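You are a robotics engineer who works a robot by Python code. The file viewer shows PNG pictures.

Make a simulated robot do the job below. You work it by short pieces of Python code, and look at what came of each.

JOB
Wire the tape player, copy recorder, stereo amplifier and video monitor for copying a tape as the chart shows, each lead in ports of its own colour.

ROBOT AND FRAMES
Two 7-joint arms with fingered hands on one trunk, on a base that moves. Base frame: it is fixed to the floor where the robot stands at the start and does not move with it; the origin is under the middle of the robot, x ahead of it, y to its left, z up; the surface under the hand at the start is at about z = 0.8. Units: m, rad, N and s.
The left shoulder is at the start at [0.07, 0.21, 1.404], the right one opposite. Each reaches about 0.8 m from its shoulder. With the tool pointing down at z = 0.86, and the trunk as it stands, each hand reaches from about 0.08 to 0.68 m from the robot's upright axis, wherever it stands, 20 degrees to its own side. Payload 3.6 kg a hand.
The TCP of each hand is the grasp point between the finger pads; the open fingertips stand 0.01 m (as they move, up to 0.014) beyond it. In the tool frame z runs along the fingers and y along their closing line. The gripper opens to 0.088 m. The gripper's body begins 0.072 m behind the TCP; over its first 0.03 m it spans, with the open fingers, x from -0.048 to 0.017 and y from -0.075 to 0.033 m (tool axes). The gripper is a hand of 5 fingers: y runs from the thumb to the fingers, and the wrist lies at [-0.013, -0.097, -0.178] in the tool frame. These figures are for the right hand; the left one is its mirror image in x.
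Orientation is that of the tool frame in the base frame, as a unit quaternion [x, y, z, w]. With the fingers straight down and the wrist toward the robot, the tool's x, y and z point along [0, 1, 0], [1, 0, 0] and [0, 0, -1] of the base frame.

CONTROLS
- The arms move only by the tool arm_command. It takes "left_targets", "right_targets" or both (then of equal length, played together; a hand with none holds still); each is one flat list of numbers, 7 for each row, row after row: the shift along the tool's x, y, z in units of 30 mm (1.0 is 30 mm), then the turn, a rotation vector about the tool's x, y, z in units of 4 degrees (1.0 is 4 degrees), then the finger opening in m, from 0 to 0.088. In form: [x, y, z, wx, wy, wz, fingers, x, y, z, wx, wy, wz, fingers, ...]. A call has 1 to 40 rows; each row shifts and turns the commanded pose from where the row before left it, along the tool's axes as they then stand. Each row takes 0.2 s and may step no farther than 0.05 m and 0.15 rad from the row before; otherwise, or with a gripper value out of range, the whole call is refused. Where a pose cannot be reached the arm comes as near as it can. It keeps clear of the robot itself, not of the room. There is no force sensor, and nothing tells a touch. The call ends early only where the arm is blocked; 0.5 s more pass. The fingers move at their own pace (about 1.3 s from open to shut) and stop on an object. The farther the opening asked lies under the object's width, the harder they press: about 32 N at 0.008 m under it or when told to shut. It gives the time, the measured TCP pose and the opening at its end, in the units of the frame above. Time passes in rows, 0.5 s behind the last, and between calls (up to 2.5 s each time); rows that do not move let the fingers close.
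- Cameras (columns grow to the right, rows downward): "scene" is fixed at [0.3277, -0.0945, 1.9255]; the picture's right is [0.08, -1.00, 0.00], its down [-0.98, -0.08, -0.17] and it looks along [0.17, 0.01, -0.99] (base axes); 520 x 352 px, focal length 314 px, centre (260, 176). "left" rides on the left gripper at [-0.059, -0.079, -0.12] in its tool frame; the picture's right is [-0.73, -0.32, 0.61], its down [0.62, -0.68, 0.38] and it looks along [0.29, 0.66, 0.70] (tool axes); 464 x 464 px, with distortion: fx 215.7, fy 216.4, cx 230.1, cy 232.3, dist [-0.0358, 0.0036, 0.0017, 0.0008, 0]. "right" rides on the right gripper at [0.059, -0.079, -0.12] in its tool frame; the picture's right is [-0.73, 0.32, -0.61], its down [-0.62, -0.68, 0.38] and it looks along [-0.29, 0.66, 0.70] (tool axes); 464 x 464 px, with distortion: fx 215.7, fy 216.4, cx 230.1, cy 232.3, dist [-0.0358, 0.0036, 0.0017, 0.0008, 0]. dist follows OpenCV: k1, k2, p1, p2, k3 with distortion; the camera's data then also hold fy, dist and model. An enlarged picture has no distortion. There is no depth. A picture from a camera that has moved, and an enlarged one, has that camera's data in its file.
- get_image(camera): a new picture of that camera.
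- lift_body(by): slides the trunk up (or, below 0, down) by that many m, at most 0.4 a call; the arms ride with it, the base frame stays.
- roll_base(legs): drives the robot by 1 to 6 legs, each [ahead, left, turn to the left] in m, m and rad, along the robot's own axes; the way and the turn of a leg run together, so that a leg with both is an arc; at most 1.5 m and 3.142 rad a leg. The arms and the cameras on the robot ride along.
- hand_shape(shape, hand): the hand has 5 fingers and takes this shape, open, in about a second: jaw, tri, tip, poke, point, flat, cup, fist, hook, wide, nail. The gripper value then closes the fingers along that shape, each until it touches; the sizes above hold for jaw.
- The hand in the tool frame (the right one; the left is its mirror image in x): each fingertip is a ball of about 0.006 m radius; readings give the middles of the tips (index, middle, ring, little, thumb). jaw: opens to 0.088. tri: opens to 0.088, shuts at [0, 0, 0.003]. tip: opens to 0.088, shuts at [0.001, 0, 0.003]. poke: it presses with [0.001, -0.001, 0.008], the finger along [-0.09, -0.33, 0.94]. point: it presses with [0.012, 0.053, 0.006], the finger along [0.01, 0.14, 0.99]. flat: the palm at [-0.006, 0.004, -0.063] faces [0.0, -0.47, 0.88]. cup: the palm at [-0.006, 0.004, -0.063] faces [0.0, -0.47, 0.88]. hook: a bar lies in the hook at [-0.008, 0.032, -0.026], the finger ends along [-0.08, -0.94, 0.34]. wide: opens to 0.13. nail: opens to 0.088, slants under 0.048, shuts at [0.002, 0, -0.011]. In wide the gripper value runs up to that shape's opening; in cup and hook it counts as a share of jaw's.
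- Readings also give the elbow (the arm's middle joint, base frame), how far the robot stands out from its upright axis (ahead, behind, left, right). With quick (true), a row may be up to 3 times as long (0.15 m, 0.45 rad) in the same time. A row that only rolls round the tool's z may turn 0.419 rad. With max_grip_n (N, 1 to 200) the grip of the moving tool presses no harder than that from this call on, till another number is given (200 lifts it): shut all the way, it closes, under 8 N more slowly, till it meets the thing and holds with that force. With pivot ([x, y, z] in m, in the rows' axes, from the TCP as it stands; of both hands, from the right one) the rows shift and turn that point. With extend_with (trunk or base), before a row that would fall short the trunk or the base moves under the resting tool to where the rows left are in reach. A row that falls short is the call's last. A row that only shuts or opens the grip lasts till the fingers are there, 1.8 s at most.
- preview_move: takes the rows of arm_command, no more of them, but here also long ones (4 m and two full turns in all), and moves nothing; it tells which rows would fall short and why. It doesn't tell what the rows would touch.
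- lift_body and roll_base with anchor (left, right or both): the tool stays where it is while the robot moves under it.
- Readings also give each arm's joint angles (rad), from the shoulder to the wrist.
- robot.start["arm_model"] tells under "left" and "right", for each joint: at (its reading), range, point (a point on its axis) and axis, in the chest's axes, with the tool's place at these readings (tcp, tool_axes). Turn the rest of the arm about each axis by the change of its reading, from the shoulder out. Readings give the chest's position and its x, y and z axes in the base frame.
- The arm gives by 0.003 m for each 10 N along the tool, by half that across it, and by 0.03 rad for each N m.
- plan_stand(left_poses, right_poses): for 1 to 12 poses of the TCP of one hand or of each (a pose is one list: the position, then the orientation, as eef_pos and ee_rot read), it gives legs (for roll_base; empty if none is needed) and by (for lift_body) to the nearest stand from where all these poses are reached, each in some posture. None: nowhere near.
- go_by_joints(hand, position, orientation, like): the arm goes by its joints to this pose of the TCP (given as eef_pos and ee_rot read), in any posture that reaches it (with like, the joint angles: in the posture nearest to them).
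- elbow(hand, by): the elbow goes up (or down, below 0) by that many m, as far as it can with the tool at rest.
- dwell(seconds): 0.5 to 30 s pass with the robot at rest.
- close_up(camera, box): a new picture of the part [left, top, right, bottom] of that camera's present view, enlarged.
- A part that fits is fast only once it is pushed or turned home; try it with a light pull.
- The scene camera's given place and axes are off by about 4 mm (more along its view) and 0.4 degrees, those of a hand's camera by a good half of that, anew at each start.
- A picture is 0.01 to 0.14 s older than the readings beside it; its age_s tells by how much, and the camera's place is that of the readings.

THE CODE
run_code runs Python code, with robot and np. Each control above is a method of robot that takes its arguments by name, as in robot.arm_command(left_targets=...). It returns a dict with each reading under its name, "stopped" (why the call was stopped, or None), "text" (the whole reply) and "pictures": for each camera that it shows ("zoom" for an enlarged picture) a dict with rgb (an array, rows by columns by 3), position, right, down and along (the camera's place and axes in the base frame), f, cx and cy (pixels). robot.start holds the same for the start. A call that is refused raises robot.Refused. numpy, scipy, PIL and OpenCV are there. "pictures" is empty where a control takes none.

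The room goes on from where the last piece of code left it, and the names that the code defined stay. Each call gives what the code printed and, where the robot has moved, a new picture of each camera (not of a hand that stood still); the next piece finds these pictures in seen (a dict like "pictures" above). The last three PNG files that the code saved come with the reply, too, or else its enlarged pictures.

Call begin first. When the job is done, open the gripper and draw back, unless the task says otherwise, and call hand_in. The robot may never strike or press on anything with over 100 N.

Request:
begin()

```text
The code runs in /workdir/runs/start0.
time_s: 0.0
left_eef_pos: [0.5248, 0.157, 1.1322]
left_ee_rot: [0.707, 0.707, -0.001, 0.0]
left_gripper_width: 0.0877
left_shape: jaw
left_fingertips: [[-0.0051, 0.0492, 0.0023], [0.0089, 0.0504, 0.0027], [0.0236, 0.0501, 0.0003], [0.0362, 0.0486, -0.0156], [-0.0008, -0.0501, 0.0018]]
left_joint angles: [0.984, 0.817, -1.169, 2.014, 0.621, -1.391, 1.112]
left_elbow: [0.2683, 0.4148, 1.2891]
right_eef_pos: [0.4936, -0.2359, 0.9825]
right_ee_rot: [0.707, 0.707, 0.0, -0.001]
right_gripper_width: 0.0876
right_shape: jaw
right_fingertips: [[0.0047, 0.0493, 0.002], [-0.0087, 0.0507, 0.0027], [-0.0234, 0.0495, 0.0004], [-0.0362, 0.0481, -0.0161], [0.0003, -0.0498, 0.0008]]
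right_joint angles: [0.031, 0.138, 0.012, 1.848, 0.127, -1.232, 0.026]
right_elbow: [0.1088, -0.2535, 1.1002]
trunk travel left (down, up): [-0.94, 0.0]
robot x, y, heading: [-0.0017, 0.0039, -0.004]
stands out: [0.589, 0.267, 0.487, 0.303]
chest position: [0.0037, 0.0006, 1.4031]
chest axes: [[1.0, 0.0, -0.0023], [0.0, 1.0, -0.0003], [0.0023, 0.0003, 1.0]]
at 0 s; pictures: scene, right, left
```

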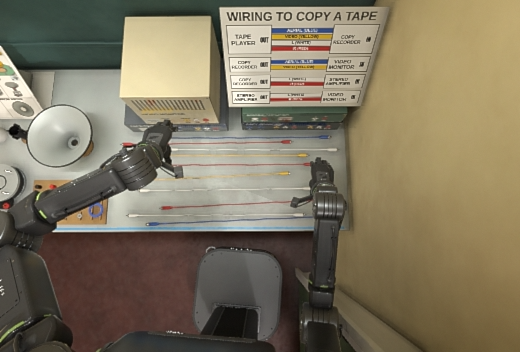

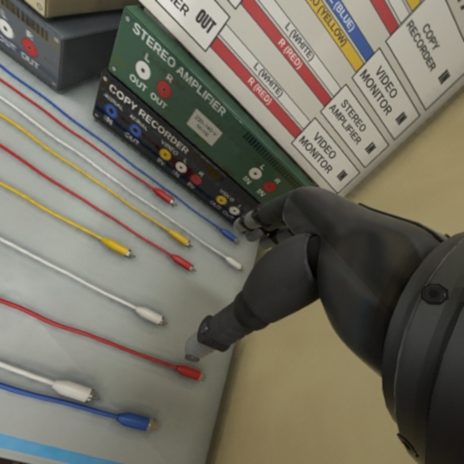

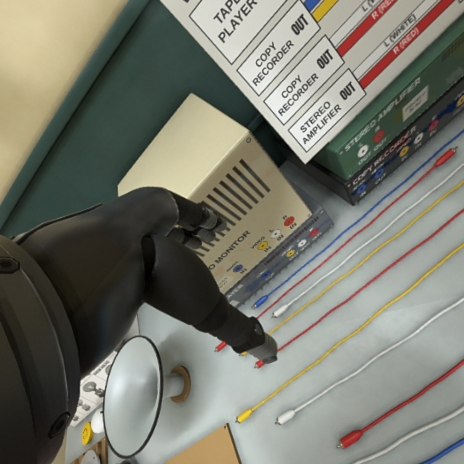

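```python
import json
print(robot.start.keys())
print(robot.start['arm_model'])
from PIL import Image
def sv(name,rgb,scale=1):
    im=Image.fromarray(np.asarray(rgb).astype('uint8'))
    if scale!=1: im=im.resize((int(im.width*scale),int(im.height*scale)),Image.LANCZOS)
    im.save(name)
r=robot.close_up(camera='scene',box=[210,0,400,135]); z=r['pictures']['zoom']; print(z['rgb'].shape, {k:v for k,v in z.items() if k!='rgb'}); sv('a.png',z['rgb'])
r=robot.close_up(camera='scene',box=[110,110,240,240]); z=r['pictures']['zoom']; sv('b.png',z['rgb'])
r=robot.close_up(camera='scene',box=[230,110,360,240]); z=r['pictures']['zoom']; sv('c.png',z['rgb'])
```

```text
dict_keys(['stopped', 'text', 'time_s', 'left_eef_pos', 'left_ee_rot', 'left_gripper_width', 'left_shape', 'left_fingertips', 'left_joint angles', 'left_elbow', 'right_eef_pos', 'right_ee_rot', 'right_gripper_width', 'right_shape', 'right_fingertips', 'right_joint angles', 'right_elbow', 'trunk travel left (down, up)', 'robot x, y, heading', 'stands out', 'chest position', 'chest axes', 'pictures', 'arm_model'])
{'left': {'at': [0.98419, 0.81664, -1.16989, 2.01324, 0.62169, -1.3912, 1.11177], 'range': [[-1.15192, 2.96706], [-0.40143, 2.56563], [-2.56563, 2.56563], [0.03491, 2.51327], [-2.86234, 2.86234], [-1.41372, 1.41372], [-3.00197, 3.00197]], 'point': [[0.0667, 0.1419, 0.0003], [0.0667, 0.2099, 0.0004], [0.1193, 0.277, -0.0344], [0.2645, 0.4151, -0.1167], [0.3316, 0.3443, -0.116], [0.4219, 0.1696, -0.092], [0.4551, 0.1697, -0.1358]], 'axis': [[0.0, -1.0, -0.0003], [0.5517, -0.0003, 0.8341], [-0.5711, -0.7289, 0.3775], [-0.2707, -0.2669, -0.9249], [-0.4558, 0.8818, -0.1211], [-0.7139, -0.4434, -0.5419], [-0.6045, -0.0004, 0.7966]], 'slides': [False, False, False, False, False, False, False], 'tcp': [0.5194, 0.1571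, -0.2695], 'tool_axes': [[-0.0005, 1.0, 0.0001], [1.0, 0.0005, 0.0033], [0.0033, 0.0001, -1.0]]}, 'right': {'at': [0.03194, 0.13788, 0.01257, 1.84778, 0.12706, -1.23203, 0.02705], 'range': [[-1.15192, 2.96706], [-0.40143, 2.56563], [-2.56563, 2.56563], [0.03491, 2.51327], [-2.86234, 2.86234], [-1.41372, 1.41372], [-3.00197, 3.00197]], 'point': [[0.0667, -0.1428, 0.0003], [0.0667, -0.2107, 0.0002], [0.0699, -0.2233, -0.0909], [0.1062, -0.2531, -0.3024], [0.2038, -0.2547, -0.3014], [0.3924, -0.2497, -0.2409], [0.4256, -0.2496, -0.2847]], 'axis': [[0.0, -1.0, -0.0003], [-0.9994, 0.0, -0.0343], [0.0339, -0.1371, -0.99], [-0.0173, -0.9905, 0.1366], [0.9519, 0.0255, 0.3053], [0.0216, -0.9996, 0.0161], [0.6046, 0.0002, -0.7965]], 'slides': [False, False, False, False, False, False, False], 'tcp': [0.4899, -0.237, -0.4184], 'tool_axes': [[0.0, 1.0, 0.0002], [1.0, 0.0, 0.0035], [0.0035, 0.0002, -1.0]]}}
(352, 520, 3) {'position': array([ 0.3277, -0.0945,  1.9255]), 'right': array([ 0.0794, -0.9968,  0.    ]), 'down': array([-0.982 , -0.0782, -0.1718]), 'along': array([ 0.1712,  0.0136, -0.9851]), 'f': 820.1, 'cx': 142.7, 'cy': 458.9, 'age_s': 0.056}
at 0 s; pictures: a.png, b.png, c.png
```

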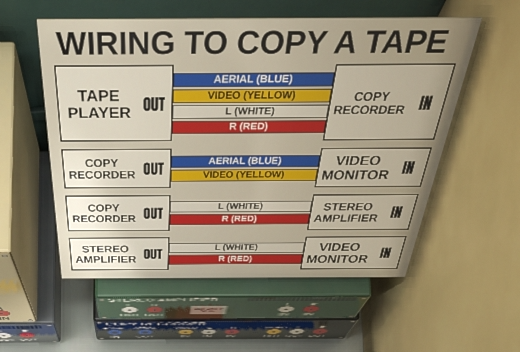

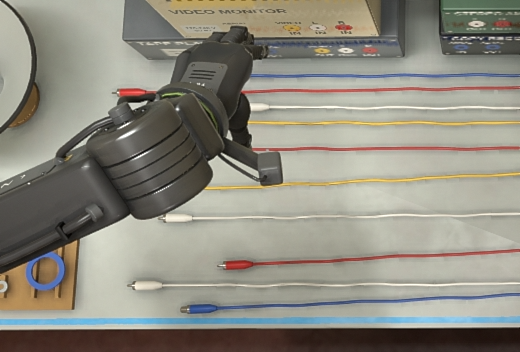

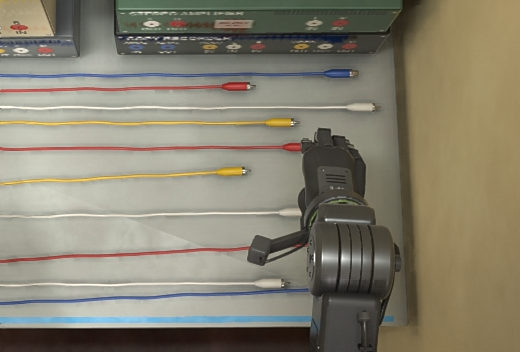

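```python
r=robot.close_up(camera='right',box=[80,0,320,260]); z=r['pictures']['zoom']; print(z['rgb'].shape, {k:v for k,v in z.items() if k!='rgb'}); sv('a.png',z['rgb'],2)
r=robot.close_up(camera='left',box=[200,180,360,340]); z=r['pictures']['zoom']; sv('b.png',z['rgb'],2)
r=robot.close_up(camera='right',box=[100,330,230,460]); z=r['pictures']['zoom']; sv('c.png',z['rgb'],2)
print(robot.start['pictures']['right'].keys())
```

```text
(464, 464, 3) {'position': array([ 0.4135, -0.1774,  1.1053]), 'right': array([ 0.3224, -0.7272,  0.6061]), 'down': array([-0.6822, -0.6224, -0.3838]), 'along': array([ 0.6563, -0.2897, -0.6967]), 'f': 364.4, 'cx': 287.4, 'cy': 416.8, 'age_s': 0.029}
dict_keys(['position', 'right', 'down', 'along', 'f', 'cx', 'cy', 'fy', 'dist', 'model', 'age_s', 'rgb'])
at 0 s; pictures: a.png, b.png, c.png
```

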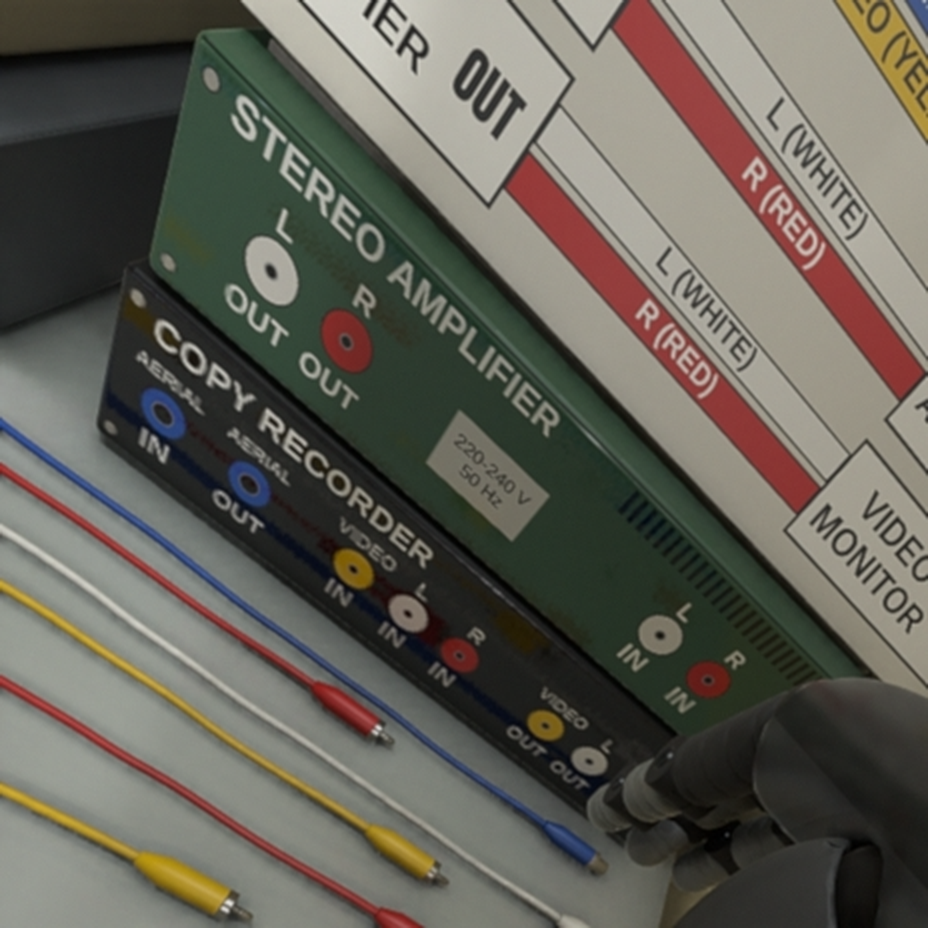

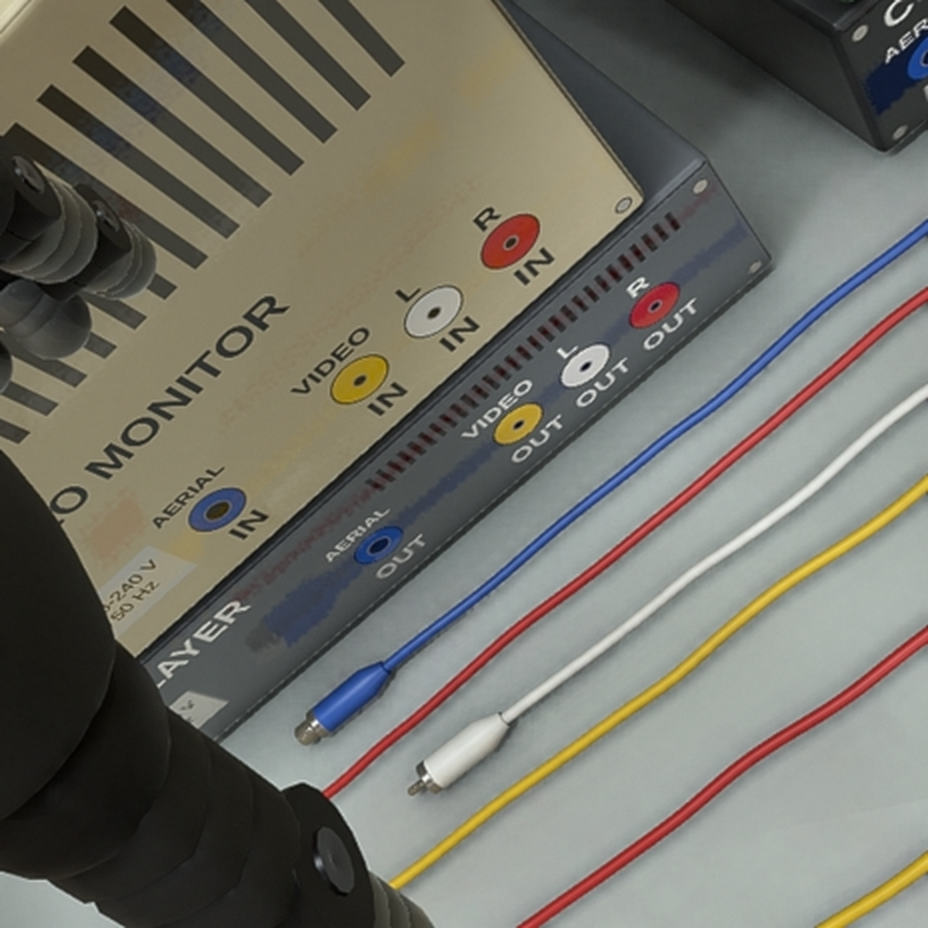

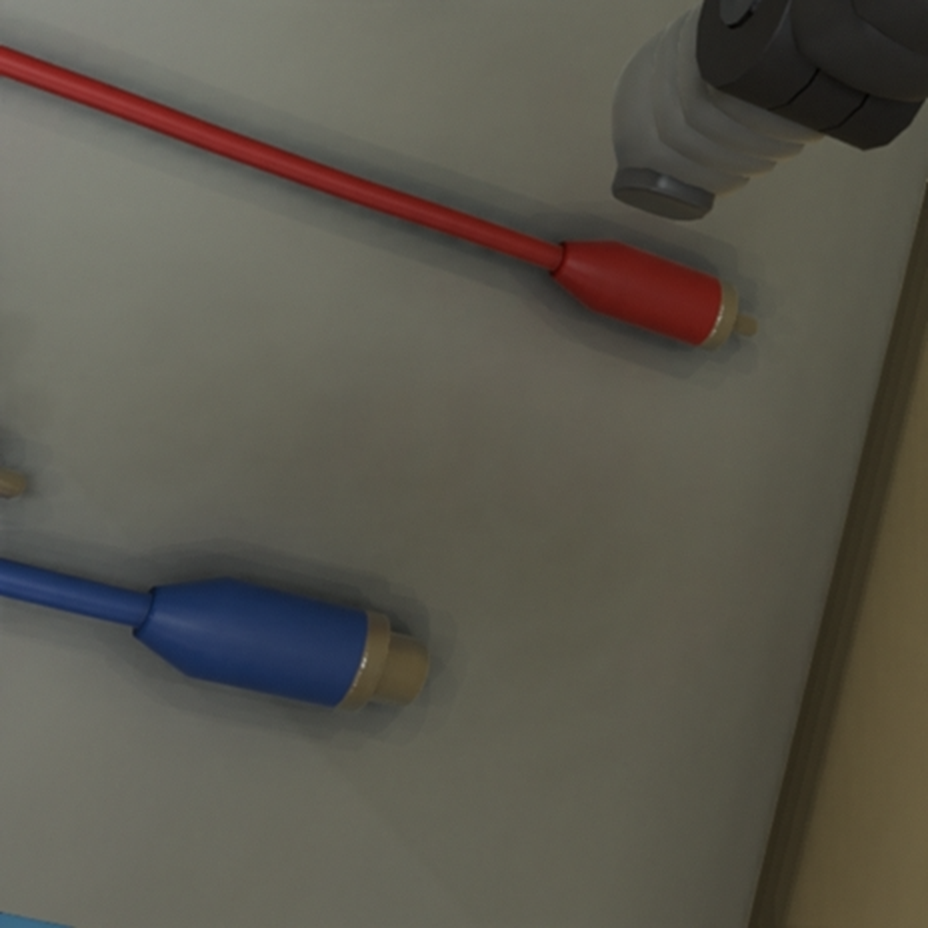

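```python
import time, cv2
from scipy.spatial.transform import Rotation as Rot, Slerp
from PIL import Image, ImageDraw
np.set_printoptions(precision=4,suppress=True,linewidth=160)
S=dict(robot.start)
def upd(r):
    for k,v in r.items():
        if k not in('pictures',): S[k]=v
    if r.get('stopped'): print('STOPPED:',r['stopped'])
    return r
def pose(h): return np.array(S[h+'_eef_pos'],float), Rot.from_quat(S[h+'_ee_rot']).as_matrix()
def unit(v): v=np.array(v,float); return v/np.linalg.norm(v)
def ray(c,u,v):
    if 'dist' in c and c['dist'] is not None:
        K=np.array([[c['f'],0,c['cx']],[0,c['fy'],c['cy']],[0,0,1]])
        x,y=cv2.undistortPoints(np.array([[[u,v]]],float),K,np.array(c['dist'],float))[0,0]
    else: x,y=(u-c['cx'])/c['f'],(v-c['cy'])/c['f']
    return np.array(c['position'],float),unit(np.array(c['along'])+x*np.array(c['right'])+y*np.array(c['down']))
def onplane(c,u,v,val=0.8,ax=2):
    o,d=ray(c,u,v); return o+d*(val-o[ax])/d[ax]
def proj(c,P):
    q=np.array(P,float)-c['position']; x,y,z=q@c['right'],q@c['down'],q@c['along']; x=x/z;y=y/z
    if 'dist' in c and c['dist'] is not None:
        k1,k2,p1,p2,k3=c['dist']; r2=x*x+y*y; s=1+k1*r2+k2*r2*r2+k3*r2**3
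        x,y=x*s+2*p1*x*y+p2*(r2+2*x*x), y*s+p1*(r2+2*y*y)+2*p2*x*y
        return np.array([c['f']*x+c['cx'],c['fy']*y+c['cy']]).T
    return np.array([c['f']*x+c['cx'],c['f']*y+c['cy']]).T
def tri(rays):
    A=np.zeros((3,3));b=np.zeros(3)
    for o,d in rays: M=np.eye(3)-np.outer(d,d);A+=M;b+=M@o
    P=np.linalg.solve(A,b); return P,[float(np.linalg.norm(np.cross(P-o,d))) for o,d in rays]
sc=robot.start['pictures']['scene']
for n,(u,v) in dict(frontL=(100,232),frontR=(353,231),backR=(347,128),recL=(242,130),recR=(343,130),tapeL=(125,131),tapeR=(227,131),blueR=(334,137),blueL=(146,225)).items(): print(n,onplane(sc,u,v))
for sh in ['tri','tip','nail']:
    r=upd(robot.hand_shape(shape=sh,hand='right')); print(sh,r['right_fingertips'],r['right_gripper_width'])
    r=upd(robot.arm_command(right_targets=[0,0,0,0,0,0,0.013])); print(sh,r['right_fingertips'],r['right_gripper_width'], list(r['pictures']))
    z=robot.close_up(camera='left',box=[264,200,464,400])
    sv(sh+'.png',robot.get_image(camera='right')['pictures']['right']['rgb'],1.5)
print(r['text'])
```

```text
frontL [0.2789 0.4671 0.8   ]
frontR [ 0.3531 -0.4214  0.8   ]
backR [ 0.7303 -0.3882  0.8   ]
recL [0.6915 0.0017 0.8   ]
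recR [ 0.7214 -0.3736  0.8   ]
tapeL [0.653  0.4359 0.8   ]
tapeR [0.6832 0.0571 0.8   ]
blueR [ 0.6916 -0.3412  0.8   ]
blueL [0.3159 0.309  0.8   ]
tri [[0.0069, 0.0492, 0.0014], [-0.0068, 0.0499, 0.0032], [-0.0207, -0.0069, -0.0421], [-0.0304, -0.0069, -0.0451], [0.0003, -0.0498, 0.0008]] 0.0864
tri [[0.0076, 0.0131, 0.0033], [-0.0069, 0.0118, 0.0027], [-0.0209, -0.0064, -0.0455], [-0.0305, -0.0075, -0.0524], [-0.001, -0.014, 0.0027]] 0.0123 []
tip [[0.0003, 0.0497, 0.002], [-0.0068, -0.0027, -0.0376], [-0.0209, -0.0064, -0.0455], [-0.0305, -0.0075, -0.0524], [0.0001, -0.0491, 0.0009]] 0.0772
tip [[0.0, 0.0111, 0.0027], [-0.0068, -0.0031, -0.0405], [-0.0209, -0.0064, -0.0455], [-0.0305, -0.0075, -0.0524], [-0.0005, -0.0119, 0.0024]] 0.0118 []
nail [[-0.0011, 0.0487, 0.0019], [-0.0068, -0.0031, -0.0405], [-0.0209, -0.0064, -0.0455], [-0.0305, -0.0075, -0.0524], [0.0, -0.0488, 0.0018]] 0.0826
nail [[0.003, 0.0088, -0.0111], [-0.0068, -0.0031, -0.0405], [-0.0207, -0.0064, -0.0469], [-0.0301, -0.0075, -0.0515], [0.0017, -0.0114, -0.0129]] 0.0102 []
time_s: 9.4
left_eef_pos: [0.525, 0.1573, 1.1324]
left_ee_rot: [0.707, 0.707, -0.001, 0.0]
left_gripper_width: 0.0877
left_shape: jaw
left_fingertips: [[-0.0051, 0.0492, 0.0023], [0.0089, 0.0504, 0.0027], [0.0236, 0.0501, 0.0003], [0.0362, 0.0486, -0.0156], [-0.0008, -0.0501, 0.0018]]
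left_joint angles: [0.984, 0.817, -1.169, 2.012, 0.625, -1.391, 1.11]
left_elbow: [0.2674, 0.4161, 1.286]
right_eef_pos: [0.4941, -0.238, 0.9847]
right_ee_rot: [0.707, 0.707, 0.0, -0.001]
right_gripper_width: 0.0102
right_shape: nail
right_fingertips: [[0.003, 0.0088, -0.0111], [-0.0068, -0.0031, -0.0405], [-0.0207, -0.0064, -0.0469], [-0.0301, -0.0075, -0.0515], [0.0017, -0.0114, -0.0129]]
right_joint angles: [0.031, 0.14, 0.014, 1.852, 0.129, -1.236, 0.026]
right_elbow: [0.1092, -0.2559, 1.1044]
right joints allow a turn about the tool's z of: [0.698, -2.793]
trunk travel left (down, up): [-0.94, 0.0]
robot x, y, heading: [-0.0017, 0.0039, -0.004]
stands out: [0.589, 0.267, 0.487, 0.304]
chest position: [0.0036, 0.0006, 1.4031]
chest axes: [[1.0, 0.0, -0.0023], [0.0, 1.0, -0.0003], [0.0023, 0.0003, 1.0]]
at 9 s; pictures: scene, right, tri.png, tip.png, nail.png
```

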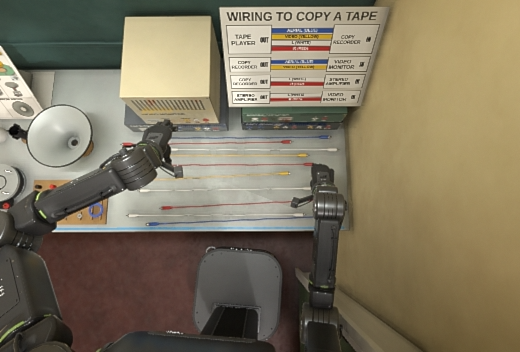

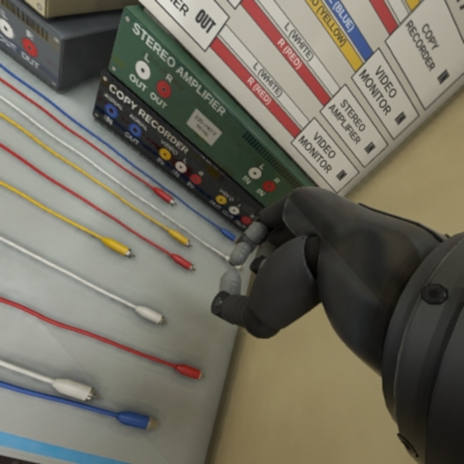

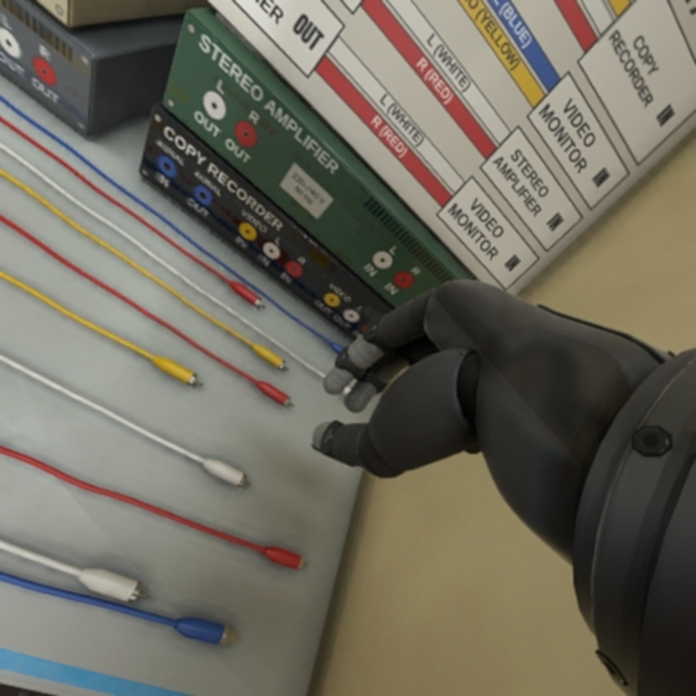

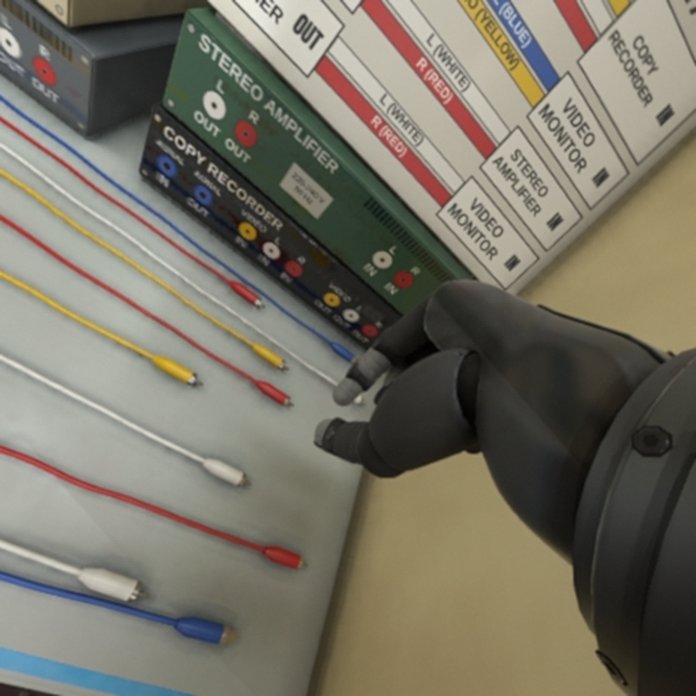

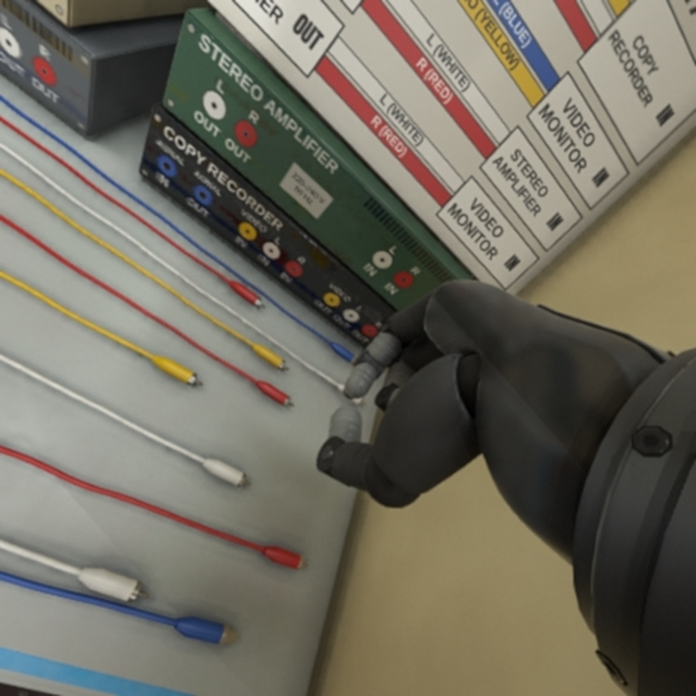

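```python
TH=np.radians(4.55)
RT=Rot.from_euler('z',TH).as_matrix()   # table frame -> base
def T2B(p): return RT@np.array(p,float)
def B2T(p): return RT.T@np.array(p,float)
GR={'left':0.088,'right':0.013}
def mkrows(p0,R0,wps,step=0.03,astep=0.12):
    rows=[];p,R=p0.copy(),R0.copy()
    for wp in wps:
        p1,R1,g=wp[:3]; st=wp[3] if len(wp)>3 else step
        w=Rot.from_matrix(R.T@R1).as_rotvec()
        n=max(1,int(np.ceil(max(np.linalg.norm(p1-p)/st,np.linalg.norm(w)/astep)-1e-9)))
        dp=(p1-p)/n; dR=Rot.from_rotvec(w/n).as_matrix()
        for i in range(n):
            rows.append(list(R.T@dp/0.03)+list(w/n/np.radians(4))+[g]); p=p+dp; R=R@dR
    return rows
def flat(rows): return [float(x) for r in rows for x in r]
def path(h,wps,step=0.03,astep=0.12,**kw):
    p0,R0=pose(h); rows=mkrows(p0,R0,wps,step,astep); GR[h]=wps[-1][2]
    for i in range(0,len(rows),40):
        r=upd(robot.arm_command(**{h+'_targets':flat(rows[i:i+40])},**kw))
        if r.get('stopped'): break
    return r
def perr(h,p,R):
    p1,R1=pose(h); return (p1-p)*1000, np.degrees(Rot.from_matrix(R1@R.T).as_rotvec())
def goto(h,p,R=None,g=None,step=0.03,astep=0.12,pr=True,**kw):
    p=np.array(p,float)
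    if R is None: R=pose(h)[1]
    if g is None: g=GR[h]
    r=path(h,[(p,R,g)],step,astep,**kw)
    if pr:
        e,a=perr(h,p,R); print(h,'err mm',e.round(1),'deg',a.round(2),'q',np.round(S[h+'_joint angles'],2))
    return r
def prev(h,wps,step=0.045,astep=0.14):
    p0,R0=pose(h); rows=mkrows(p0,R0,wps,step,astep)
    return robot.preview_move(**{h+'_targets':flat(rows)})['text']
AM=robot.start['arm_model']
def fk(h,q,chest=None):
    m=AM[h]; R=np.eye(3); t=np.zeros(3); pts=[];axs=[]
    for i in range(7):
        a=R@unit(m['axis'][i]); c=R@np.array(m['point'][i])+t; pts.append(c);axs.append(a)
        Ri=Rot.from_rotvec(a*(q[i]-m['at'][i])).as_matrix(); R=Ri@R; t=Ri@(t-c)+c
    p=R@np.array(m['tcp'])+t; Rt=R@np.array(m['tool_axes']).T
    if chest is None: chest=(np.array(S['chest position']),np.array(S['chest axes']).T)
    cp,cR=chest
    return cp+cR@p, cR@Rt, cp+np.array(pts)@cR.T, np.array(axs)@cR.T
for h in('left','right'):
    p,R,pts,_=fk(h,S[h+'_joint angles']); print(h,p,pose(h)[0],pts[3],S[h+'_elbow'])
upd(robot.hand_shape(shape='tip',hand='right')); upd(robot.hand_shape(shape='tip',hand='left'))
GR={'left':0.03,'right':0.03}
p,R=pose('right'); print(prev('right',[(np.array([0.33,-0.24,1.08]),R,0.03)]))
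p,R=pose('left'); print(prev('left',[(np.array([0.33,0.25,1.13]),R,0.03)]))
```

```text
left [0.5223 0.1579 1.1321] [0.525  0.1573 1.1324] [0.2678 0.4158 1.2857] [0.2674, 0.4161, 1.286]
right [ 0.4919 -0.2375  0.9846] [ 0.4941 -0.238   0.9847] [ 0.1088 -0.2533  1.1006] [0.1092, -0.2559, 1.1044]
right hand would fall short: row 5 (row 5: joint 4, 6 at its end (1 is at the shoulder); short by 0.021 m and 0.0 rad; the last pose is in reach with the trunk moved by -0.35 m; with extend_with the robot looks for a place from which the rows are in reach)
right fingertips at the last pose, as now bent (base frame): [[0.379, -0.239, 1.077], [0.326, -0.246, 1.119], [0.323, -0.26, 1.125], [0.322, -0.269, 1.131], [0.279, -0.239, 1.078]]
left hand would fall short: row 4, 5 (row 4: joint 4 at its end (1 is at the shoulder); short by 0.021 m and 0.0 rad; the last pose is in reach with the trunk moved by -0.3 m; with extend_with the robot looks for a place from which the rows are in reach)
left fingertips at the last pose, as now bent (base frame): [[0.376, 0.25, 1.128], [0.325, 0.258, 1.168], [0.322, 0.271, 1.175], [0.321, 0.281, 1.178], [0.278, 0.25, 1.129]]
at 11 s; pictures: scene, right
```

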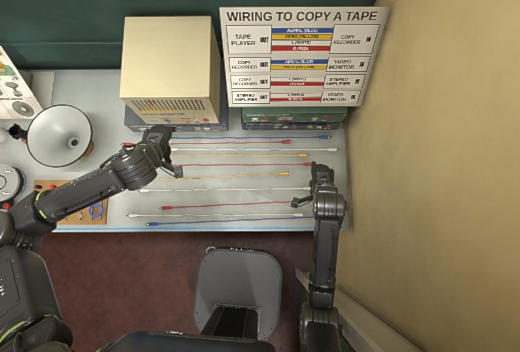

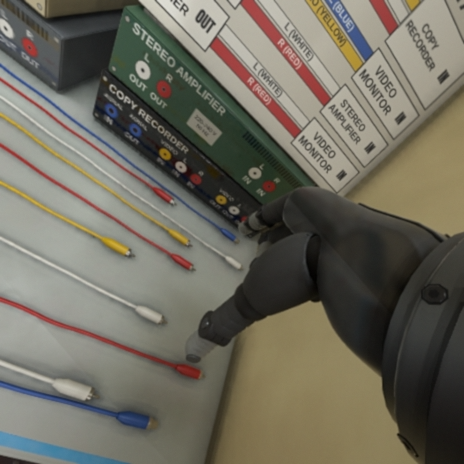

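```python
pr_,Rr=pose('right'); pl_,Rl=pose('left')
print(prev('right',[(np.array([0.24,-0.23,0.94]),Rr,0.03)]))
print(prev('left',[(np.array([0.45,0.2,1.02]),Rl,0.03),(np.array([0.24,0.22,0.94]),Rl,0.03)]))
goto('right',[0.24,-0.23,0.94],Rr)
path('left',[(np.array([0.45,0.2,1.02]),Rl,0.03),(np.array([0.24,0.22,0.94]),Rl,0.03)]); print(perr('left',np.array([0.24,0.22,0.94]),Rl))
def cu(cam,box):
    return robot.close_up(camera=cam,box=[float(b) for b in box])['pictures']['zoom']
zA=cu('scene',[110,120,240,235]); zB=cu('scene',[230,120,360,235])
sv('a.png',zA['rgb'],2); sv('b.png',zB['rgb'],2)
print(S['text'])
```

```text
every row is in reach
right fingertips at the last pose, as now bent (base frame): [[0.29, -0.229, 0.937], [0.237, -0.236, 0.979], [0.234, -0.25, 0.985], [0.233, -0.259, 0.991], [0.19, -0.229, 0.938]]
every row is in reach
left fingertips at the last pose, as now bent (base frame): [[0.287, 0.221, 0.938], [0.236, 0.228, 0.979], [0.232, 0.241, 0.986], [0.232, 0.25, 0.991], [0.189, 0.22, 0.939]]
STOPPED: stopped in row 3 (right hand): the arm was blocked; the commanded pose is now the measured one
right err mm [236.1   0.3  44. ] deg [ 0.24 -0.41 -0.  ] q [-0.03  0.19 -0.02  1.91  0.15 -1.22  0.09]
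(array([-0.9,  0.1,  1. ]), array([-0.0809,  0.0812,  0.1621]))
time_s: 18.4
left_eef_pos: [0.2391, 0.2201, 0.941]
left_ee_rot: [0.706, 0.708, -0.002, 0.0]
left_gripper_width: 0.0306
left_shape: tip
left_fingertips: [[-0.0008, 0.0206, 0.003], [0.0077, -0.0031, -0.039], [0.0216, -0.0064, -0.0468], [0.0315, -0.0069, -0.052], [0.0002, -0.0215, 0.0018]]
left_joint angles: [0.211, 1.178, -1.531, 2.32, -0.433, -1.171, 1.731]
left_elbow: [0.1017, 0.4826, 1.2649]
right_eef_pos: [0.4758, -0.2294, 0.9841]
right_ee_rot: [0.707, 0.707, 0.004, 0.0]
right_gripper_width: 0.0312
right_shape: tip
right_fingertips: [[0.0006, 0.0205, 0.003], [-0.0066, -0.0029, -0.0399], [-0.0206, -0.0059, -0.0464], [-0.0307, -0.0068, -0.0513], [-0.0012, -0.0225, 0.0022]]
right_joint angles: [-0.028, 0.187, -0.024, 1.908, 0.145, -1.22, 0.094]
right_elbow: [0.0908, -0.2648, 1.0998]
left joints allow a turn about the tool's z of: [1.396, -0.349]
trunk travel left (down, up): [-0.94, 0.0]
robot x, y, heading: [-0.0015, 0.0043, -0.003]
stands out: [0.517, 0.267, 0.548, 0.319]
chest position: [0.0011, 0.0038, 1.4024]
chest axes: [[1.0, 0.0013, -0.0007], [-0.0013, 1.0, -0.0027], [0.0007, 0.0027, 1.0]]
at 18 s; pictures: scene, right, left, a.png, b.png
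```

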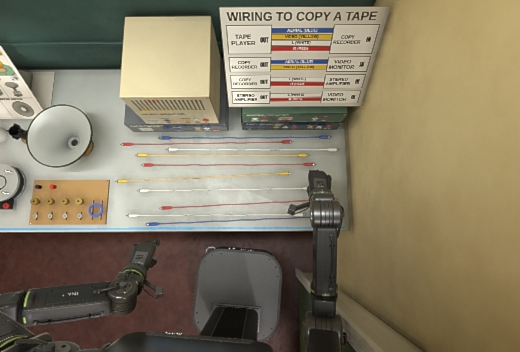

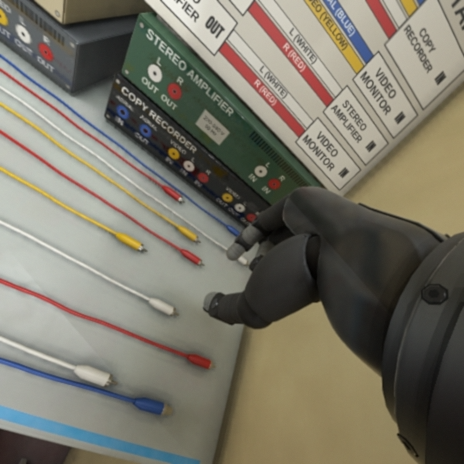

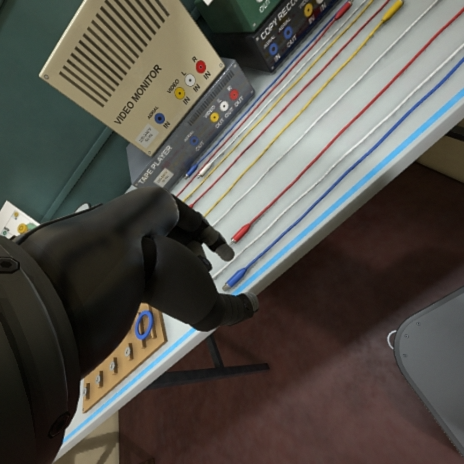

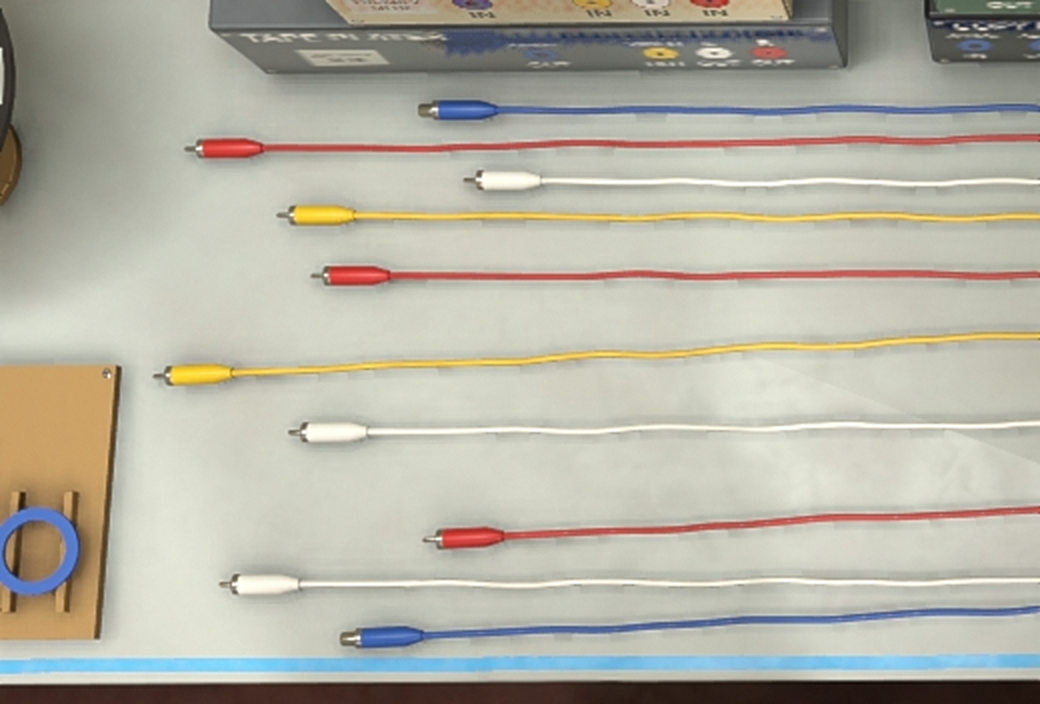

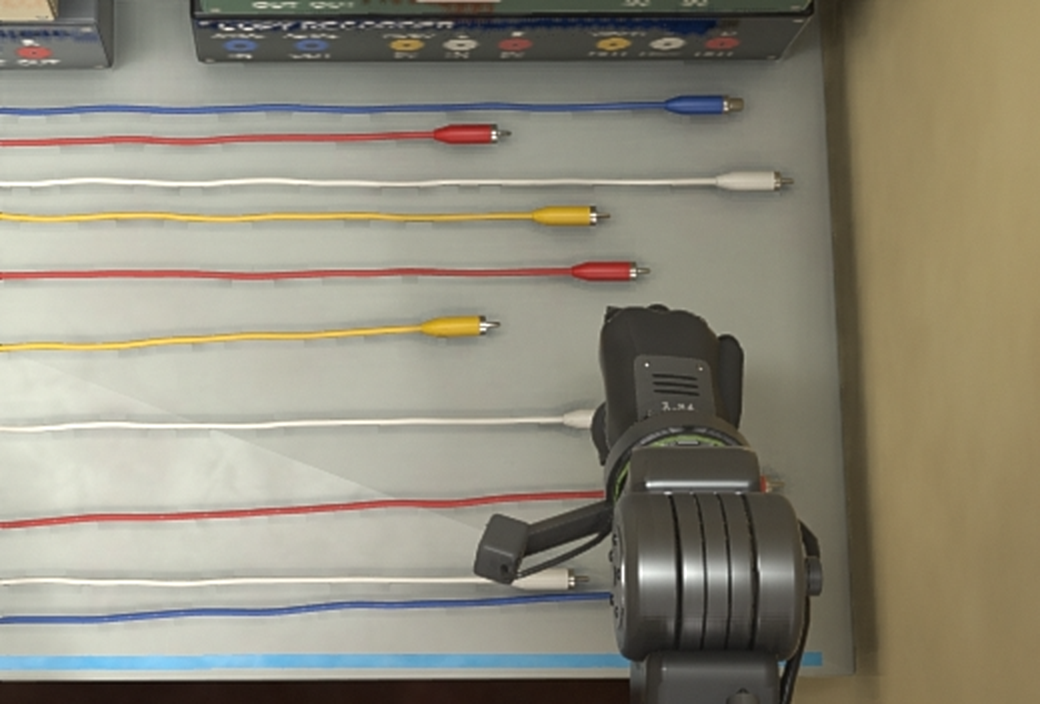

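```python
z=cu('scene',[270,230,450,352]); sv('a.png',z['rgb'],2)
z2=cu('left',[330,120,464,300]); sv('b.png',z2['rgb'],1.5)
sc=seen['scene']
for uv in [(297,272),(297,300),(300,350),(320,240)]: print(uv,onplane(sc,*uv,val=0),B2T(onplane(sc,*uv,val=0)))
```

```text
(297, 272) [ 0.1065 -0.3312  0.    ] [ 0.0799 -0.3386  0.    ]
(297, 300) [-0.0502 -0.3405  0.    ] [-0.0771 -0.3354  0.    ]
(300, 350) [-0.3176 -0.3734  0.    ] [-0.3462 -0.347   0.    ]
(320, 240) [ 0.3022 -0.4578  0.    ] [ 0.265  -0.4804  0.    ]
at 18 s; pictures: a.png, b.png
```

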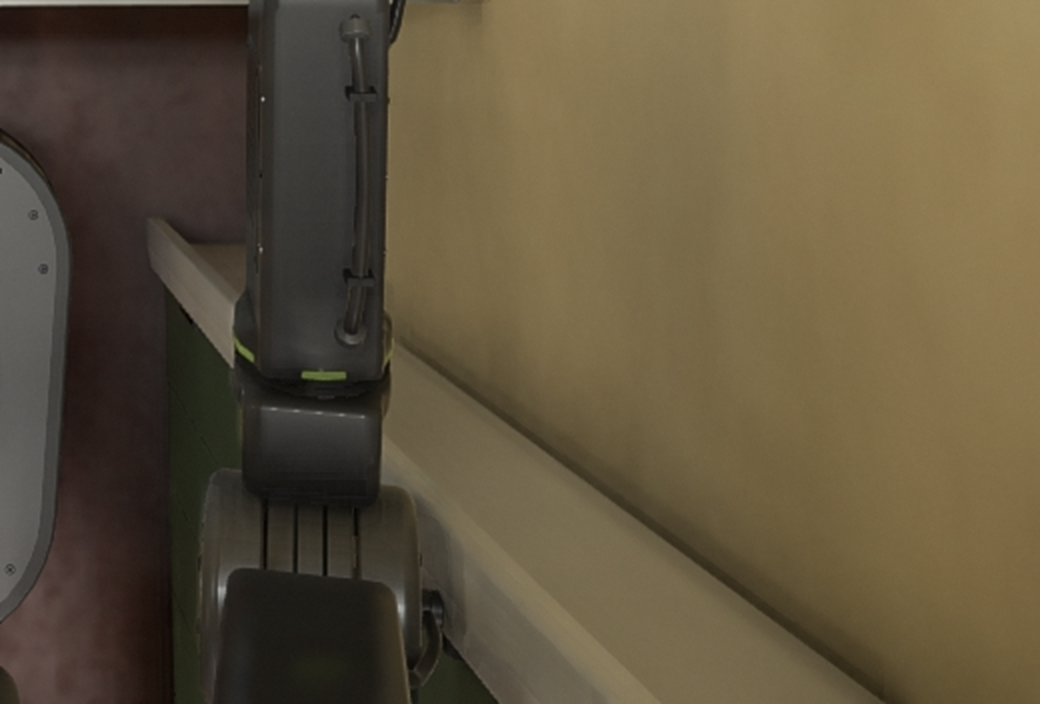

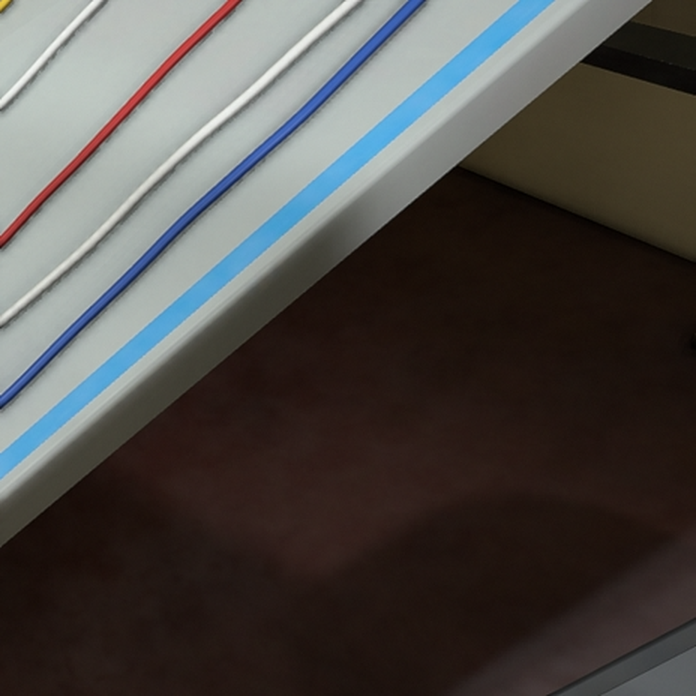

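```python
L=seen['left']
for uv in [(270,366),(160,381),(218,368)]: print('leg',B2T(onplane(L,*uv,val=0.03)))
L0=robot.start['pictures']['left']; sc=seen['scene']
print('horn rim centre',[ (B2T(P),e) for P,e in [tri([ray(L0,132,396),ray(sc,60,134)])]])
print('horn base',B2T(onplane(L0,178,385,0.81)))
# chart lower-left corner, monitor top corner
P,e=tri([ray(L0,305,163),ray(sc,226.5,107)]); print('chart LL',B2T(P),e)
P,e=tri([ray(L0,249,133),ray(sc,209,97)]); print('monitor top right',B2T(P),e)
P,e=tri([ray(L0,289,221),ray(L,200,67)]); print('mon R',B2T(P),e)
P,e=tri([ray(L0,313,233),ray(L,234,95)]); print('tape R',B2T(P),e)
```

```text
leg [0.3782 0.6653 0.03  ]
leg [0.6574 1.4154 0.03  ]
leg [0.5099 0.9494 0.03  ]
horn rim centre [(array([0.6175, 0.5264, 0.9489]), [0.009347731664160778, 0.009347731664161115])]
horn base [0.6224 0.5424 0.81  ]
chart LL [ 0.7032 -0.0147  0.9875] [3.57881935399611e-05, 3.578819353987249e-05]
monitor top right [0.6846 0.0239 1.1078] [0.0034768076993688594, 0.0034768076993688672]
mon R [0.6801 0.0669 0.9343] [0.0015145696212139092, 0.001514569621213889]
tape R [0.6817 0.0479 0.845 ] [0.0002538526076153305, 0.0002538526076153012]
at 18 s; pictures: none, as the robot has not moved
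```

```python
r=upd(robot.roll_base(legs=[[0,0.12,0],[0.085,0.005,0.083]])); print(r['text'])
print(B2T([*S['robot x, y, heading'][:2],0]))
```

```text
time_s: 21.2
left_eef_pos: [0.3019, 0.3677, 0.9423]
left_ee_rot: [0.676, 0.737, -0.002, 0.0]
left_gripper_width: 0.0306
left_shape: tip
left_fingertips: [[-0.0008, 0.0206, 0.003], [0.0077, -0.0031, -0.039], [0.0216, -0.0064, -0.0468], [0.0315, -0.0069, -0.052], [0.0002, -0.0215, 0.0018]]
left_joint angles: [0.209, 1.178, -1.531, 2.32, -0.433, -1.169, 1.733]
left_elbow: [0.1423, 0.6172, 1.2581]
right_eef_pos: [0.5773, -0.0607, 0.9827]
right_ee_rot: [0.677, 0.736, 0.004, -0.001]
right_gripper_width: 0.031
right_shape: tip
right_fingertips: [[0.0006, 0.0205, 0.003], [-0.0066, -0.0029, -0.0399], [-0.0206, -0.0059, -0.0464], [-0.0307, -0.0068, -0.0513], [-0.0012, -0.0225, 0.0022]]
right_joint angles: [-0.026, 0.187, -0.026, 1.908, 0.141, -1.222, 0.094]
right_elbow: [0.1975, -0.1261, 1.0995]
trunk travel left (down, up): [-0.939, 0.001]
robot x, y, heading: [0.0841, 0.129, 0.081]
stands out: [0.516, 0.267, 0.546, 0.321]
chest position: [0.0828, 0.1309, 1.4042]
chest axes: [[0.9963, 0.0862, 0.0002], [-0.0862, 0.9963, -0.0003], [-0.0002, 0.0003, 1.0]]
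[0.0941 0.1219 0.    ]
at 21 s; pictures: scene, right, left
```

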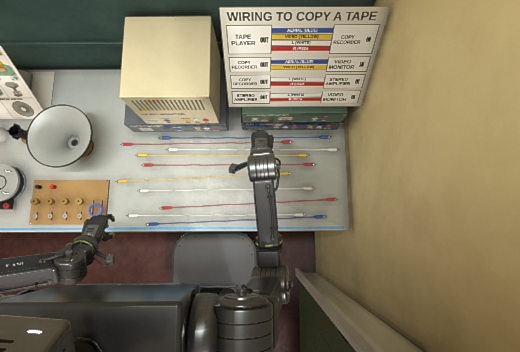

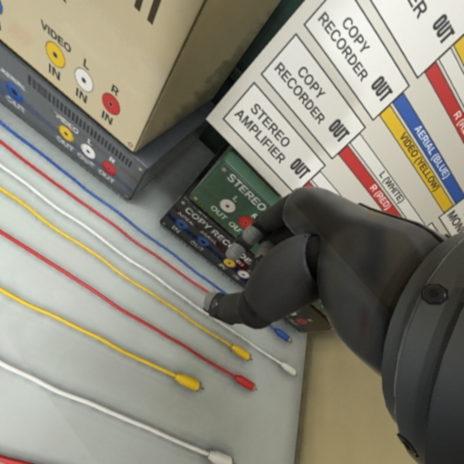

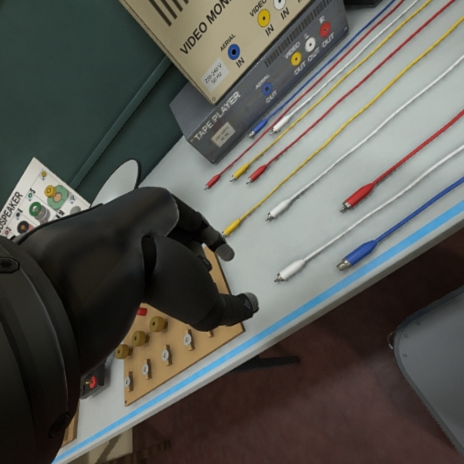

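```python
from scipy.optimize import least_squares
def rv(a,t):
    K=np.array([[0,-a[2],a[1]],[a[2],0,-a[0]],[-a[1],a[0],0]]); return np.eye(3)+np.sin(t)*K+(1-np.cos(t))*K@K
AMn={h:dict(ax=[unit(a) for a in AM[h]['axis']],pt=np.array(AM[h]['point']),at=np.array(AM[h]['at']),tcp=np.array(AM[h]['tcp']),R=np.array(AM[h]['tool_axes']).T,lo=np.array(AM[h]['range'])[:,0],hi=np.array(AM[h]['range'])[:,1]) for h in AM}
def chest(): return (np.array(S['chest position']),np.array(S['chest axes']).T)
def fk(h,q,ch=None):
    m=AMn[h]; R=np.eye(3); t=np.zeros(3); pts=np.zeros((7,3));axs=np.zeros((7,3))
    for i in range(7):
        a=R@m['ax'][i]; c=R@m['pt'][i]+t; pts[i]=c;axs[i]=a
        Ri=rv(a,q[i]-m['at'][i]); R=Ri@R; t=Ri@(t-c)+c
    cp,cR=ch if ch is not None else chest()
    return cp+cR@(R@m['tcp']+t), cR@R@m['R'], cp+pts@cR.T, axs@cR.T
def ik(h,p,R,q0,ch=None,it=60,marg=0.03):
    m=AMn[h]; q=np.array(q0,float); lo,hi=m['lo']+marg,m['hi']-marg
    for k in range(it):
        p1,R1,pts,axs=fk(h,q,ch); e=np.r_[p-p1,0.3*Rot.from_matrix(R@R1.T).as_rotvec()]
        if np.linalg.norm(e)<1e-4: return q,True
        J=np.vstack([np.cross(axs,p1-pts).T,0.3*axs.T])
        for _ in range(3):
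            dq=J.T@np.linalg.solve(J@J.T+1e-4*np.eye(6),e)
            bad=((q<=lo)&(dq<0))|((q>=hi)&(dq>0))
            if not bad.any(): break
            J[:,bad]=0
        dq*=min(1,0.4/max(1e-9,np.abs(dq).max())); q=np.clip(q+dq,lo,hi)
    return q,False
rng=np.random.default_rng(0)
def iks(h,p,R,ch=None,n=24):
    m=AMn[h]; out=[]
    for i in range(n):
        q0=np.array([rng.uniform(-.5,1.5),rng.uniform(0,1.4),rng.uniform(-1.5,1),rng.uniform(.8,2),rng.uniform(-2,2),rng.uniform(-1,1),rng.uniform(-2,2)])
        q,ok=ik(h,p,R,q0,ch)
        if ok: out.append(q)
    return out
SG={'right':1,'left':-1}
def plugax(h,b):
    s=SG[h]; b=np.radians(b); d=np.array([s*np.cos(b),0,np.sin(b)])
    n=np.array([-s*np.sin(b),0,np.cos(b)]); n=n if n[2]>0 else -n
    return d,n
def Rplug(h,yaw,b=132,roll=0,pitch=0):
    """tool orientation (base) with the plug pointing along table yaw (deg); roll>0 brings the wrist overhead"""
    d,n=plugax(h,b); Mt=np.array([d,np.cross(n,d),n]).T
    D=np.array([1.,0,0]);N=np.array([0,0,-1.]); Mw=np.array([D,np.cross(N,D),N]).T
    R=Mw@Mt.T; sg=np.sign((R@[0,-1,0])[1])
    return RT@Rot.from_euler('z',yaw,degrees=True).as_matrix()@Rot.from_euler('y',pitch,degrees=True).as_matrix()@Rot.from_euler('x',sg*roll,degrees=True).as_matrix()@R
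cp,cR=chest()
for dz in(-0.12,-0.2):
  ch=(cp+[0,0,dz],cR); print('dz',dz)
  for nm,h,P,R in [('R pick near','right',[.35,-.3,.81],Rplug('right',-90)),('R pick far','right',[.66,-.38,.81],Rplug('right',-90)),
     ('R ins right','right',[.67,-.37,.845],Rplug('right',0,roll=35)),('R ins left','right',[.67,-.08,.845],Rplug('right',0,roll=35)),('R ins left0','right',[.67,-.08,.845],Rplug('right',0,roll=0)),('R ins up','right',[.67,-.1,.93],Rplug('right',0,roll=35)),
     ('L pick near','left',[.35,.3,.81],Rplug('left',90)),('L pick far','left',[.65,.38,.81],Rplug('left',90)),('L ins','left',[.67,.05,.845],Rplug('left',0,roll=35)),('L ins0','left',[.67,.05,.845],Rplug('left',0,roll=0)),('L ins up','left',[.67,.2,.93],Rplug('left',0,roll=35))]:
    sol=iks(h,T2B(P),R,ch,12)
    if not sol: print(nm,'none'); continue
    best=min(sol,key=lambda q:abs(q[5])+0.2*abs(q[6])+0.2*abs(q[4]))
    print(nm,len(sol),best.round(2),'elbow',B2T(fk(h,best,ch)[2][3]).round(2),'wrist',B2T(fk(h,best,ch)[2][5]).round(2))
```

```text
dz -0.12
R pick near 10 [-0.51 -0.37  0.63  2.01 -0.12 -0.39 -0.9 ] elbow [0.04 0.01 1.02] wrist [ 0.25 -0.18  0.94]
R pick far 12 [ 0.79 -0.15  1.44  0.96 -0.32 -0.18 -1.72] elbow [ 0.38 -0.07  1.07] wrist [ 0.56 -0.26  0.94]
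R ins right 12 [ 1.2   0.99 -2.08  0.97 -0.21  0.3   0.05] elbow [ 0.34 -0.33  1.2 ] wrist [ 0.55 -0.38  1.01]
R ins left 9 [ 1.38  0.61 -2.26  1.51  0.32 -0.48 -0.13] elbow [ 0.42 -0.24  1.22] wrist [ 0.55 -0.09  1.01]
R ins left0 9 [ 0.86  0.84 -1.53  1.35 -0.44  0.15  0.45] elbow [ 0.34 -0.29  1.14] wrist [ 0.55 -0.18  0.97]
R ins up 8 [ 1.76  0.63 -2.54  1.73  0.41 -0.44 -0.02] elbow [ 0.42 -0.25  1.31] wrist [ 0.55 -0.11  1.09]
L pick near 12 [-0.75 -0.37 -0.25  1.91 -1.57 -0.82  0.43] elbow [-0.01  0.21  1.06] wrist [0.25 0.18 0.94]
L pick far 11 [ 0.3  -0.37  0.3   1.17 -1.34 -0.71  0.08] elbow [0.27 0.23 1.02] wrist [0.55 0.26 0.94]
L ins 12 [ 1.28 -0.16 -2.22  1.    0.74 -0.68 -0.2 ] elbow [0.44 0.26 1.18] wrist [0.55 0.06 1.01]
L ins0 10 [ 0.96  0.2  -1.68  1.16  0.05 -0.31  0.1 ] elbow [0.41 0.37 1.11] wrist [0.55 0.15 0.97]
L ins up 9 [ 1.76  0.16 -2.53  1.63  0.58 -0.57  0.21] elbow [0.46 0.37 1.32] wrist [0.55 0.21 1.09]
dz -0.2
R pick near 10 [-0.6  -0.32  0.55  2.31 -0.15 -0.66 -0.8 ] elbow [ 0.02 -0.01  0.95] wrist [ 0.25 -0.18  0.94]
R pick far 12 [ 0.78 -0.25  1.24  1.3  -0.47 -0.47 -1.48] elbow [ 0.38 -0.03  0.99] wrist [ 0.56 -0.26  0.94]
R ins right 10 [ 1.65  1.08 -2.46  1.24 -0.37  0.26  0.31] elbow [ 0.32 -0.35  1.19] wrist [ 0.55 -0.38  1.01]
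R ins left 11 [ 1.74  0.57 -2.53  1.72  0.4  -0.47  0.04] elbow [ 0.43 -0.24  1.23] wrist [ 0.55 -0.09  1.01]
R ins left0 11 [ 1.28  0.96 -1.93  1.6   0.15  0.04  0.1 ] elbow [ 0.35 -0.32  1.14] wrist [ 0.55 -0.18  0.97]
R ins up 6 [-1.09  2.54  0.48  1.87  0.64 -0.4  -0.1 ] elbow [ 0.4  -0.25  1.3 ] wrist [ 0.55 -0.11  1.09]
L pick near 6 [-0.84 -0.37 -0.39  2.2  -1.47 -0.91  0.16] elbow [-0.03  0.21  1.  ] wrist [0.25 0.18 0.94]
L pick far 11 [ 0.26 -0.37  0.17  1.47 -1.1  -0.91 -0.21] elbow [0.26 0.23 0.93] wrist [0.55 0.26 0.94]
L ins 8 [ 1.55 -0.13 -2.26  1.26  0.89 -0.74 -0.13] elbow [0.46 0.27 1.18] wrist [0.55 0.06 1.01]
L ins0 11 [ 1.19  0.28 -1.81  1.43  0.21 -0.46  0.17] elbow [0.44 0.39 1.09] wrist [0.55 0.15 0.97]
L ins up 8 [ 1.6   0.48 -1.98  1.77  0.81 -0.9  -0.43] elbow [0.44 0.46 1.2 ] wrist [0.55 0.21 1.09]
at 21 s; pictures: none, as the robot has not moved
```

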